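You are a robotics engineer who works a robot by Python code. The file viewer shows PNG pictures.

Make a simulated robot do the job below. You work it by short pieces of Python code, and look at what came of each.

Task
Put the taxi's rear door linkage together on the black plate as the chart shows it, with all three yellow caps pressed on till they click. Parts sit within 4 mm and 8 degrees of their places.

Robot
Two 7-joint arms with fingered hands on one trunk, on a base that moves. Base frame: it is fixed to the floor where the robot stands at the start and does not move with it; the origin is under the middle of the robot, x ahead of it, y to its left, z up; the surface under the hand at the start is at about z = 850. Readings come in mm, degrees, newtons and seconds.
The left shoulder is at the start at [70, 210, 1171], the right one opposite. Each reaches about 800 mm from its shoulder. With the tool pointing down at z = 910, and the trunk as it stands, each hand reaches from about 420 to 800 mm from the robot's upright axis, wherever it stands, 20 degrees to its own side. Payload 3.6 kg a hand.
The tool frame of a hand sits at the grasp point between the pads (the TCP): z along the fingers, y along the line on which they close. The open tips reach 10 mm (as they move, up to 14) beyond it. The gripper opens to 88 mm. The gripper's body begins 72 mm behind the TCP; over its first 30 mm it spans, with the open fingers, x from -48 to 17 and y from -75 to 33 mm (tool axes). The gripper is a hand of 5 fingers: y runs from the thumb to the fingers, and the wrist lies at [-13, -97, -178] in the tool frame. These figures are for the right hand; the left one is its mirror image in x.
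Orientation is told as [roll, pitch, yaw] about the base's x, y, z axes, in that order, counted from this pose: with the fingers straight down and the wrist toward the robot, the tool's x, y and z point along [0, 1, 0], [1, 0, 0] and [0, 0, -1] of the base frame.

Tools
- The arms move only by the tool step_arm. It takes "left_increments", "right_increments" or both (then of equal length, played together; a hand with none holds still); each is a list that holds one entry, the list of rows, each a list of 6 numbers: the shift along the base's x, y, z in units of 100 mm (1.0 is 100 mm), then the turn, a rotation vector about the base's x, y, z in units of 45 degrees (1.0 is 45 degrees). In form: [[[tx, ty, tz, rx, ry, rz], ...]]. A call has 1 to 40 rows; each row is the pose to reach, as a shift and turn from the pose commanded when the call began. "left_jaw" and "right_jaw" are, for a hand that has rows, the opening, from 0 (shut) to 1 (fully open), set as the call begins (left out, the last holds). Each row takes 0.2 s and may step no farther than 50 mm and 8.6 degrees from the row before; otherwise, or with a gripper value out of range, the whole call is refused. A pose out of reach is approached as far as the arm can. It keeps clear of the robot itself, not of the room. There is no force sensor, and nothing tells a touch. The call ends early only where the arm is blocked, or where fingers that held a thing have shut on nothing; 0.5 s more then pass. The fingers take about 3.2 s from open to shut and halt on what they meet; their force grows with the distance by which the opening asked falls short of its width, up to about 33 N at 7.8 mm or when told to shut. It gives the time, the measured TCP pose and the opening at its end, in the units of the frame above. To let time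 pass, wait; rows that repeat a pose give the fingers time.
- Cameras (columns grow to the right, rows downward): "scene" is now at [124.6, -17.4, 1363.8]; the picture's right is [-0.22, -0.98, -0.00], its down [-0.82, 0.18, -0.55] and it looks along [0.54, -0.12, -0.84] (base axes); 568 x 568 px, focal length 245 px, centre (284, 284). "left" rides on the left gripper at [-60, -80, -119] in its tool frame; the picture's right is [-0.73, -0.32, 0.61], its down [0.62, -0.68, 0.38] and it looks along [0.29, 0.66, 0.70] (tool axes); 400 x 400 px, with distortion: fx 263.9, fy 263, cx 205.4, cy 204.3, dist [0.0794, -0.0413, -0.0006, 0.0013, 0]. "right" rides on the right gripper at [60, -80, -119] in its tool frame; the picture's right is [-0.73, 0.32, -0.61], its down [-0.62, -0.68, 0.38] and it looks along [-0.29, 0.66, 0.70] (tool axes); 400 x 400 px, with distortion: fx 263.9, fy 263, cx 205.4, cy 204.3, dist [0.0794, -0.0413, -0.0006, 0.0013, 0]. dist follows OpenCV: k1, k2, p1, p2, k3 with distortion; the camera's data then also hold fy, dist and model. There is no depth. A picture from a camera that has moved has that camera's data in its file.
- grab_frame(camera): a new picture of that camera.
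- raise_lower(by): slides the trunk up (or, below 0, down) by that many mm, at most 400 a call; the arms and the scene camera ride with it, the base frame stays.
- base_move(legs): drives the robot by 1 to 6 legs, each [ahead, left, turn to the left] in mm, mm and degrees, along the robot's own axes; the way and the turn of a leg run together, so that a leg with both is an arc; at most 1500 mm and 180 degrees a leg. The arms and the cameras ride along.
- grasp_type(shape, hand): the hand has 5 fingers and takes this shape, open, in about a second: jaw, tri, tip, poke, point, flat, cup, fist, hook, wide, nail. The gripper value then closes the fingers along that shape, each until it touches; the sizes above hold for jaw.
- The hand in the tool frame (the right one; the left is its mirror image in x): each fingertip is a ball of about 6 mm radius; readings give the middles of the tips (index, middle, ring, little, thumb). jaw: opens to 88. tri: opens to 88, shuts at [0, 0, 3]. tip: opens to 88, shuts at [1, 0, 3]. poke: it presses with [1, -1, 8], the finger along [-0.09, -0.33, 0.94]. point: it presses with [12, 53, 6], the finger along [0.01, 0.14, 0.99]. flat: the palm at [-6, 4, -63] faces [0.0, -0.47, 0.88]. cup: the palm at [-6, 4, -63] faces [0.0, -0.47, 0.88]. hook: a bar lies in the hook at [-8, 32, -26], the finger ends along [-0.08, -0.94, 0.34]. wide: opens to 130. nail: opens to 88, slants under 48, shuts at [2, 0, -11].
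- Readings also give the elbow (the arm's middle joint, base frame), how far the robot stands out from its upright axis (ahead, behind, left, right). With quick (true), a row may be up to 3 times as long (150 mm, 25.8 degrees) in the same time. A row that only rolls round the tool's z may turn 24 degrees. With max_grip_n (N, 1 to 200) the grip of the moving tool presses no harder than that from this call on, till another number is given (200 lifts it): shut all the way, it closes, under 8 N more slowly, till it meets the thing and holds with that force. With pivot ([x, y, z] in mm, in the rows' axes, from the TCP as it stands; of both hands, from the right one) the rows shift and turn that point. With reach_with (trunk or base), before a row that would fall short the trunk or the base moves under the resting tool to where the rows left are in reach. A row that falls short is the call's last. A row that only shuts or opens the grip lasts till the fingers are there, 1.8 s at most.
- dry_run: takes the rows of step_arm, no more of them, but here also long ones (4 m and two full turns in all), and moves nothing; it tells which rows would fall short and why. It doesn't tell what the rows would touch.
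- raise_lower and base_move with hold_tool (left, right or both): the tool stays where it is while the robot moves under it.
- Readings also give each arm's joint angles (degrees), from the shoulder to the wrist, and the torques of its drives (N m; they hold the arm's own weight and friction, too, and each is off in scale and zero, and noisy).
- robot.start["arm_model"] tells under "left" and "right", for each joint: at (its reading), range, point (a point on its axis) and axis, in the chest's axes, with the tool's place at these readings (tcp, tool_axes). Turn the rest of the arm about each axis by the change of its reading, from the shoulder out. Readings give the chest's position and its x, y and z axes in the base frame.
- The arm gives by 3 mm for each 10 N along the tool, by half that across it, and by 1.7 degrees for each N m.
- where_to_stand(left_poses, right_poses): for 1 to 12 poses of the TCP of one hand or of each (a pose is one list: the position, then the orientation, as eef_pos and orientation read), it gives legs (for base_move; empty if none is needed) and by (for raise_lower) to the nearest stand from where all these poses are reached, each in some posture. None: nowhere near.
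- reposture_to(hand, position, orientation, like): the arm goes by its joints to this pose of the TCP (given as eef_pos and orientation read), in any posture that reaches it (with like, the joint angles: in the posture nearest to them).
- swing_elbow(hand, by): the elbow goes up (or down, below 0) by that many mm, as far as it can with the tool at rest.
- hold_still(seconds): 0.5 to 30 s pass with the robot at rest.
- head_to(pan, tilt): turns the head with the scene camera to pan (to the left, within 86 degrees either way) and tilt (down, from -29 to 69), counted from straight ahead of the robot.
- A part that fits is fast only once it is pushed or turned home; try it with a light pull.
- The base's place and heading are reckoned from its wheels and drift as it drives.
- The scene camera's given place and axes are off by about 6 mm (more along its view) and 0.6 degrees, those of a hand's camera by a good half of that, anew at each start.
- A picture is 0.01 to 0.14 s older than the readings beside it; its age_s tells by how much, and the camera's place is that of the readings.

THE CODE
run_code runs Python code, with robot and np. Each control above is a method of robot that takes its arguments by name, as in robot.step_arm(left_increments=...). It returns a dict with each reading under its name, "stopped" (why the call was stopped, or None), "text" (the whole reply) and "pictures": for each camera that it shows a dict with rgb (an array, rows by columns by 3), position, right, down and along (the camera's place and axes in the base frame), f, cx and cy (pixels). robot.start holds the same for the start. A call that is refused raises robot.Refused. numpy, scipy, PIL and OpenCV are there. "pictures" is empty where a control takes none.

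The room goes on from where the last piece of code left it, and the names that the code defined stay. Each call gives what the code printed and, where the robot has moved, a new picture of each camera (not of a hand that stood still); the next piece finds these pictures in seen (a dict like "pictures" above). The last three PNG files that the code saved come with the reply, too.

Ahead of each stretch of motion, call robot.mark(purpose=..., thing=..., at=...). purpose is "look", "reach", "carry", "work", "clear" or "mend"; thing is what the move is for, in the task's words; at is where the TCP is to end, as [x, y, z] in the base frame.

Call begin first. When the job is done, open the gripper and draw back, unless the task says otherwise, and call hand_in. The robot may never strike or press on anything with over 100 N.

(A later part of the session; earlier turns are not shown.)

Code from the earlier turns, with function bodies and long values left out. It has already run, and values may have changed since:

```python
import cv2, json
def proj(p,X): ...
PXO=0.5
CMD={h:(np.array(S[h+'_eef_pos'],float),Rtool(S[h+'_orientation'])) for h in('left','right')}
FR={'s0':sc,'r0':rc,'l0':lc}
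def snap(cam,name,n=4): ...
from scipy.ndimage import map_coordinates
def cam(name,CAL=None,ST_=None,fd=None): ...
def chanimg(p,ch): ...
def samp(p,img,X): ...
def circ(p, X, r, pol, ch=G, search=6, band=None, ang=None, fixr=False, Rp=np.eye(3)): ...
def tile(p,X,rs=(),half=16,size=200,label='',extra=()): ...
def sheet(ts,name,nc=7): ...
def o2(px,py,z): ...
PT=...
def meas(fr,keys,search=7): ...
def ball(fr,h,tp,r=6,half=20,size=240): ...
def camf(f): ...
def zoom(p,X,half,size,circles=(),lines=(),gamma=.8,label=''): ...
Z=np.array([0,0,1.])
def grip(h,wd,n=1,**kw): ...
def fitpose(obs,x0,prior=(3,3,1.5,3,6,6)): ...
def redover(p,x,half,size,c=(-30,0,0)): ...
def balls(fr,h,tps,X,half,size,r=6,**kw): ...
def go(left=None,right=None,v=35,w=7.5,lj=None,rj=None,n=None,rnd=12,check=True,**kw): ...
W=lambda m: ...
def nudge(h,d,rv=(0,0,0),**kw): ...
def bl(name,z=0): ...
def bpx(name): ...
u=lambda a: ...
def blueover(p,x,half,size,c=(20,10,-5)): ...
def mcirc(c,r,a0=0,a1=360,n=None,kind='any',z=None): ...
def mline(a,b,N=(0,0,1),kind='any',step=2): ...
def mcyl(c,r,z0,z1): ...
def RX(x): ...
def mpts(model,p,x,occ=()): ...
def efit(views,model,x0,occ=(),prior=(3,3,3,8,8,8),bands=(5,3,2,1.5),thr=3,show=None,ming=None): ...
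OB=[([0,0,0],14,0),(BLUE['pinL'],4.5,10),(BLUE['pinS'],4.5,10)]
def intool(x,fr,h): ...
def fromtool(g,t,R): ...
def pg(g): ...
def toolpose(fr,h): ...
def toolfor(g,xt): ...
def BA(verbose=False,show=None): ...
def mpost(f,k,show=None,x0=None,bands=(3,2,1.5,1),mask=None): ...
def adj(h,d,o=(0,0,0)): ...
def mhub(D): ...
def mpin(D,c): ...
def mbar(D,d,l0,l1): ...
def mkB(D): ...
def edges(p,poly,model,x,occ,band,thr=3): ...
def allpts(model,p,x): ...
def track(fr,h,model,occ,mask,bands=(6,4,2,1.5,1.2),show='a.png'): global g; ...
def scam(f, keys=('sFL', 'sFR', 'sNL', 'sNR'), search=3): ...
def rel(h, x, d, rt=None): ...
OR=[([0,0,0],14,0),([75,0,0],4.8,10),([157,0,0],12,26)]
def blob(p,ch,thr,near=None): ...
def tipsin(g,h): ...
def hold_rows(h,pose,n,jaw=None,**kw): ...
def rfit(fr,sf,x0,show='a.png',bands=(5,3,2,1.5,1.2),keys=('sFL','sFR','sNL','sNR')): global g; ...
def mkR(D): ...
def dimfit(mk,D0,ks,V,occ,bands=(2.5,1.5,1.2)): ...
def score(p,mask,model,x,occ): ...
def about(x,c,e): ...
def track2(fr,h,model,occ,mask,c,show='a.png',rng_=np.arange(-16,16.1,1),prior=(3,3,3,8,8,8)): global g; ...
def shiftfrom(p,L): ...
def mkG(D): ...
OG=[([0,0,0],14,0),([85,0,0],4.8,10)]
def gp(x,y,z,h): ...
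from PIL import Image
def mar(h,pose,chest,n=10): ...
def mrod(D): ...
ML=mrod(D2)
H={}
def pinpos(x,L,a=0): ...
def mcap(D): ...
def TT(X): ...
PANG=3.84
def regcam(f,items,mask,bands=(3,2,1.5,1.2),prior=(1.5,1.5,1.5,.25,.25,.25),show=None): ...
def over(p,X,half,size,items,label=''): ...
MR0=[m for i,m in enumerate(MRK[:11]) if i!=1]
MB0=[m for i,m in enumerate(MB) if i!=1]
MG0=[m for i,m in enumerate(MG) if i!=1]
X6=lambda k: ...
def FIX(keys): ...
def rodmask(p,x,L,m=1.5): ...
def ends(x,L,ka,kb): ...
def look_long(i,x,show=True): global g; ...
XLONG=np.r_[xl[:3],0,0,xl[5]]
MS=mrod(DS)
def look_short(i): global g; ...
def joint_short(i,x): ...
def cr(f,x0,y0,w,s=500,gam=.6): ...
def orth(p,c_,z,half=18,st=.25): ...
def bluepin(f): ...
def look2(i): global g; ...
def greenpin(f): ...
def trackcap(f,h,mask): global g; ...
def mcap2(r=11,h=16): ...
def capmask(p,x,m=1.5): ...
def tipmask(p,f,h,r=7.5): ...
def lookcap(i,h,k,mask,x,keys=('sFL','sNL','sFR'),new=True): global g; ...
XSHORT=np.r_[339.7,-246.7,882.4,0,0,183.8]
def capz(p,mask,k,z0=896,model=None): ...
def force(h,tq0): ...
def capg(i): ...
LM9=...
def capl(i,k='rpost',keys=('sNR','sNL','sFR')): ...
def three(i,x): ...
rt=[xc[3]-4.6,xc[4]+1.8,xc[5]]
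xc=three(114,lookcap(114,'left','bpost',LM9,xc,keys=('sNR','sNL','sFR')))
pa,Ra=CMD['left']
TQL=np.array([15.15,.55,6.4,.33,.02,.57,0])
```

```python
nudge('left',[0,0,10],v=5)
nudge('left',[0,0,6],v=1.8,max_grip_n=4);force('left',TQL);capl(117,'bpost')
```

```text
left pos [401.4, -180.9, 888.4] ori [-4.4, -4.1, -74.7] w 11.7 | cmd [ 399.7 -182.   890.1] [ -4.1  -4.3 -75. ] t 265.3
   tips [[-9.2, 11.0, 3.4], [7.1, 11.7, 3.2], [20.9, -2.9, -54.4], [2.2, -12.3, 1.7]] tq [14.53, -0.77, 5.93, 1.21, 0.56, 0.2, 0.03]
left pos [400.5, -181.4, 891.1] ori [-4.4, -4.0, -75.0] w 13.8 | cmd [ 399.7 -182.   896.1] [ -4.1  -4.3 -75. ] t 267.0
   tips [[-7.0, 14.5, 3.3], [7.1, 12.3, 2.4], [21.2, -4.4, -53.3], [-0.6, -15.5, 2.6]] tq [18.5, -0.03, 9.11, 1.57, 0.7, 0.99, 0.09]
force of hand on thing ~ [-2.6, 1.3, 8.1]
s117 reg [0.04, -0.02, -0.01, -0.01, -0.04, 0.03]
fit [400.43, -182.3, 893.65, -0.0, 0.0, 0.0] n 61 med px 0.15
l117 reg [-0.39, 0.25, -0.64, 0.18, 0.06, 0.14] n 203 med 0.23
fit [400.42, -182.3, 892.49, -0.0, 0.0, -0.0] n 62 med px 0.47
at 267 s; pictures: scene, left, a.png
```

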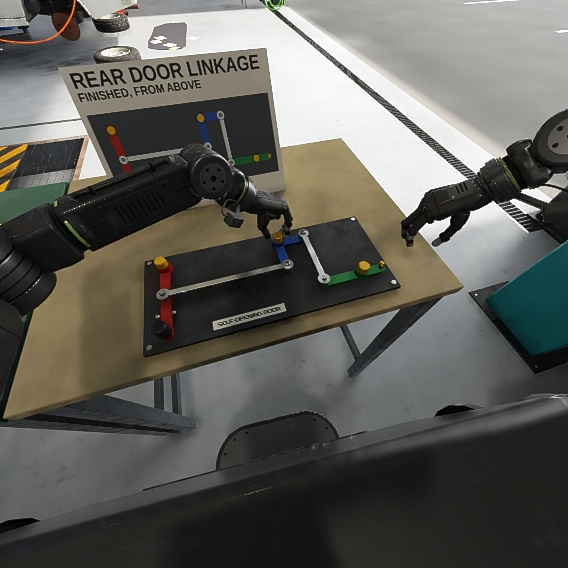

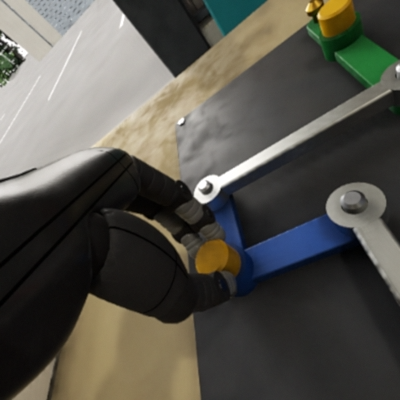

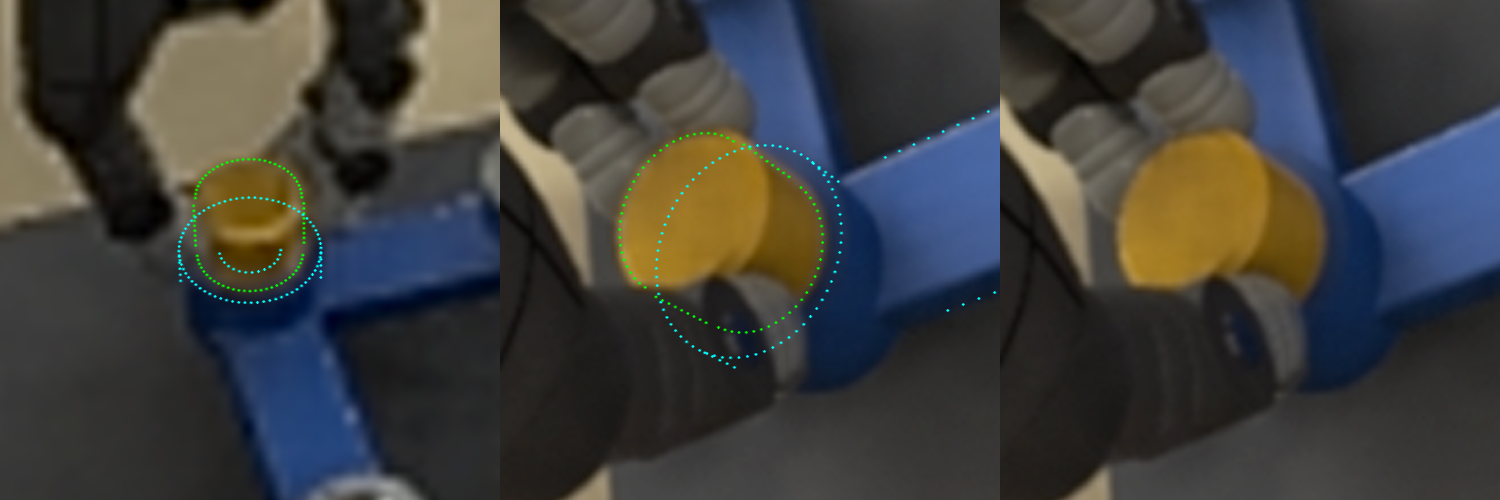

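```python
robot.mark(purpose="clear",thing="linkage",at=[340,170,985])
grip('left',34)
pa,Ra=CMD['left']
go(left=[(pa+[0,0,45],Ra),((340,170,985),(0,0,-70))],v=32,rnd=14)
for c_ in('scene','left','right'): snap(c_,c_[0]+'118')
ps=scam('s118');FIN={}
mk=rodmask(ps,XLONG,250)+rodmask(ps,XSHORT,130)+sum([capmask(ps,np.r_[PT[k][:2],894,0,0,0]) for k in('rpost','bpost','gpost')],[])
for k,M_,O_,h0 in(('rpost',MR0,OR,180),('bpost',MB0,OB,180),('gpost',MG0,OG,90)):
    x=efit([(ps,mk)],M_,H[k],O_,prior=(.3,.3,.1,.01,.01,3),bands=(2,1.5,1.2));print(k,'heading error',round((x[5]-PANG-h0+180)%360-180,2));FIN[k]=x
    capz(ps,None,k,894)
xl=efit([(ps,None)],ML,XLONG,(),prior=(.2,2,2,.01,2,.2),bands=(2,1.5,1.2));print(xl-XLONG)
xs=efit([(ps,None),(camf('l117'),LM9)],[m for m in MS if len(m['P'])!=40],XSHORT,(),prior=(2,.5,2,.01,2,.2),bands=(2,1.5,1.2));print(xs-XSHORT)
cx=np.array([315,-150,0.]);a_=np.arange(-170,170,.5);b_=np.arange(-300,300,.5);AA,BB=np.meshgrid(a_,b_,indexing='ij')
Pw=cx-AA.reshape(-1,1)*u(PANG)-BB.reshape(-1,1)*u(PANG+90)+876*Z;uv=proj(ps,Pw)-PXO
top=np.stack([map_coordinates(ps['rgb'][...,k].astype(float),[uv[:,1],uv[:,0]],order=3).reshape(AA.shape) for k in range(3)],-1).clip(0,255).astype(np.uint8)
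Image.fromarray(top).save('a.png');Image.fromarray(cv2.resize(FR['s118']['rgb'][40:360,50:420],None,fx=3,fy=3,interpolation=cv2.INTER_CUBIC)).save('b.png')
```

```text
left pos [400.9, -180.1, 892.9] ori [-4.3, -4.1, -74.9] w 32.5 | cmd [ 399.7 -182.   896.1] [ -4.1  -4.3 -75. ] t 268.6
[[-7.4, 22.3, 4.1], [6.8, 22.7, 2.4], [21.5, -6.1, -46.8], [30.5, -5.5, -54.3], [0.7, -23.5, 2.7]] [15.35, 0.37, 6.47, 0.79, 0.06, 0.46, -0.04]
left pos [341.2, 170.7, 982.9] ori [-0.2, -0.1, -70.1] w 32.9 | cmd [340. 170. 985.] [  0.   0. -70.] t 272.7
   tips [[-7.4, 22.3, 4.1], [6.8, 22.7, 2.4], [21.5, -6.1, -46.8], [0.7, -23.5, 2.7]] tq [9.14, 1.01, 6.24, -0.49, 0.22, 0.47, -0.04]
s118 reg [0.04, -0.03, 0.05, 0.04, -0.03, 0.04, -0.05, -0.07]
fit [383.16, 66.5, 878.78, 0.0, 0.0, -177.19] n 152 med px 0.35
rpost heading error -1.03
fit [382.96, 67.19, 893.41, -0.0, 0.0, -0.0] n 84 med px 0.20
fit [400.58, -182.35, 878.81, 0.0, -0.0, -174.2] n 126 med px 0.48
bpost heading error 1.96
fit [400.43, -182.3, 892.81, -0.0, -0.0, -0.0] n 84 med px 0.23
fit [280.1, -336.07, 878.79, -0.0, 0.0, 91.71] n 137 med px 0.46
gpost heading error -2.13
fit [280.31, -335.94, 893.59, 0.0, 0.0, -0.0] n 84 med px 0.18
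fit [316.76, -62.65, 882.33, -0.0, 0.12, 93.94] n 252 med px 0.18
[-0.2 -0.  -0.  -0.   0.1  0.1]
fit [339.57, -247.27, 881.99, 0.0, 0.06, 183.67] n 266 med px 0.19
[-0.1 -0.6 -0.4  0.   0.1 -0.1]
at 273 s; pictures: scene, left, a.png, b.png
```

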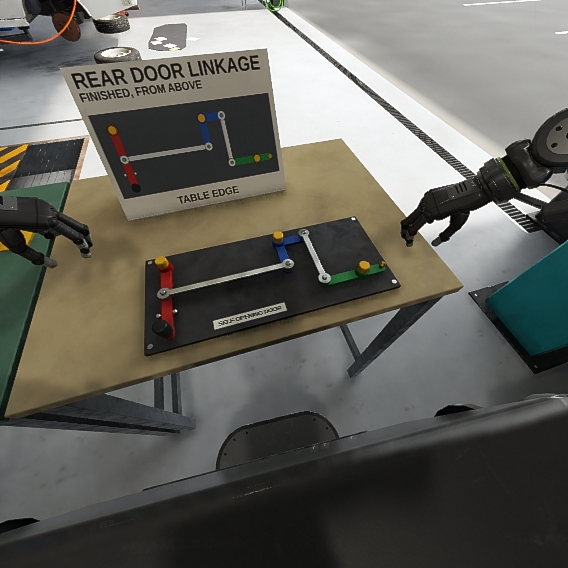

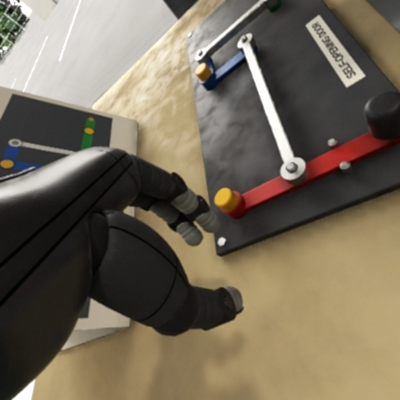

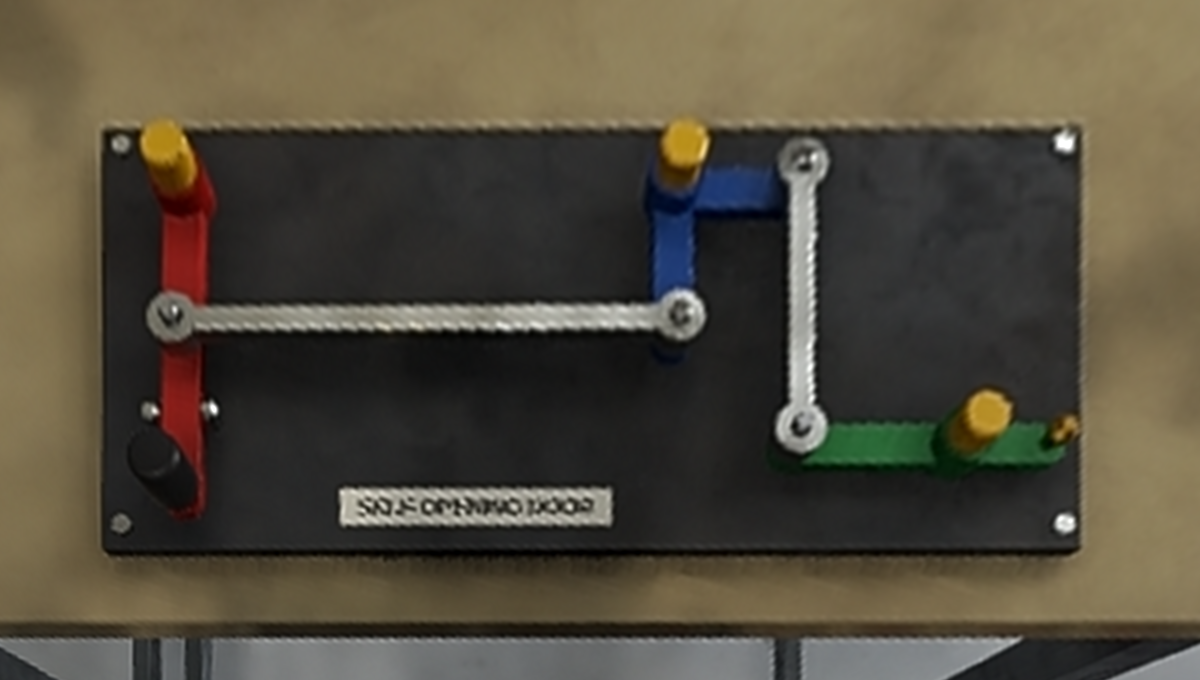

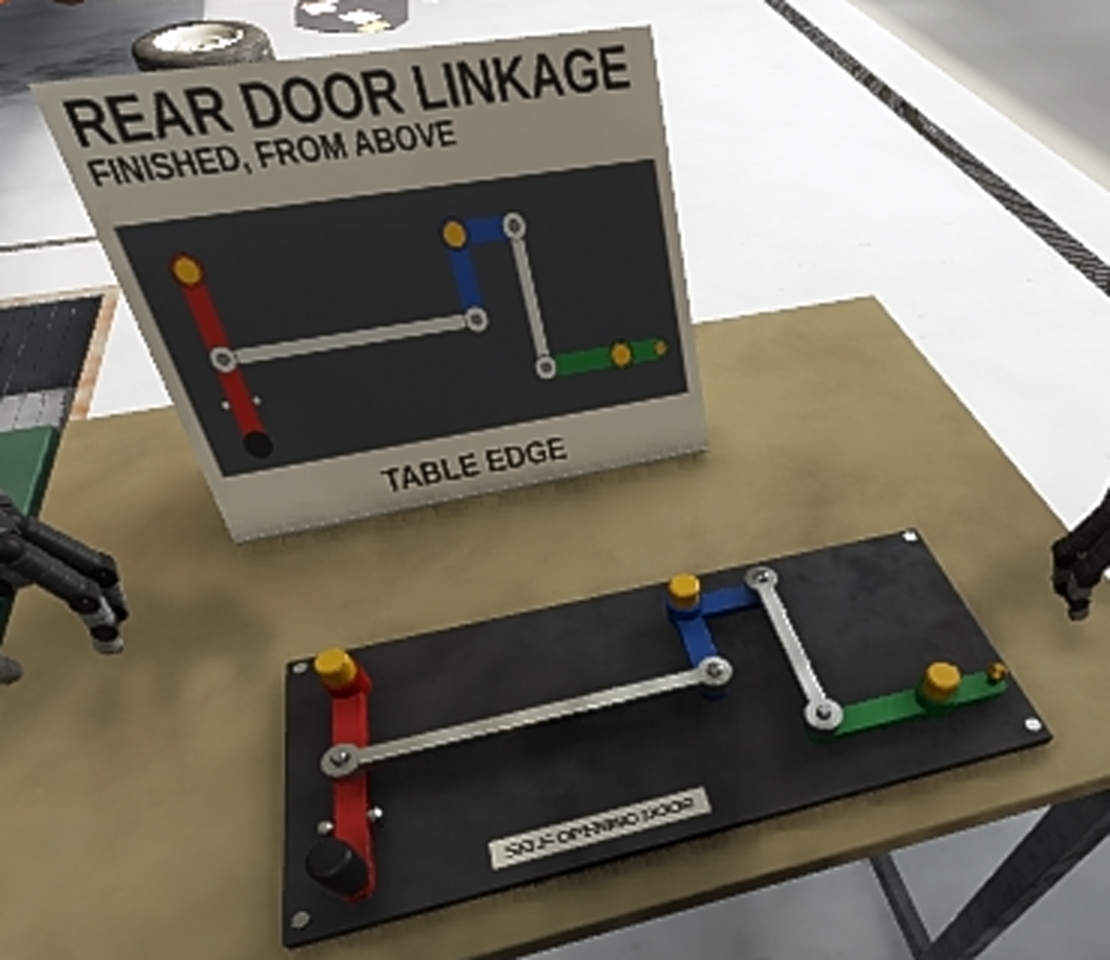

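Request:
hand_in()

```text
Handed in.
```

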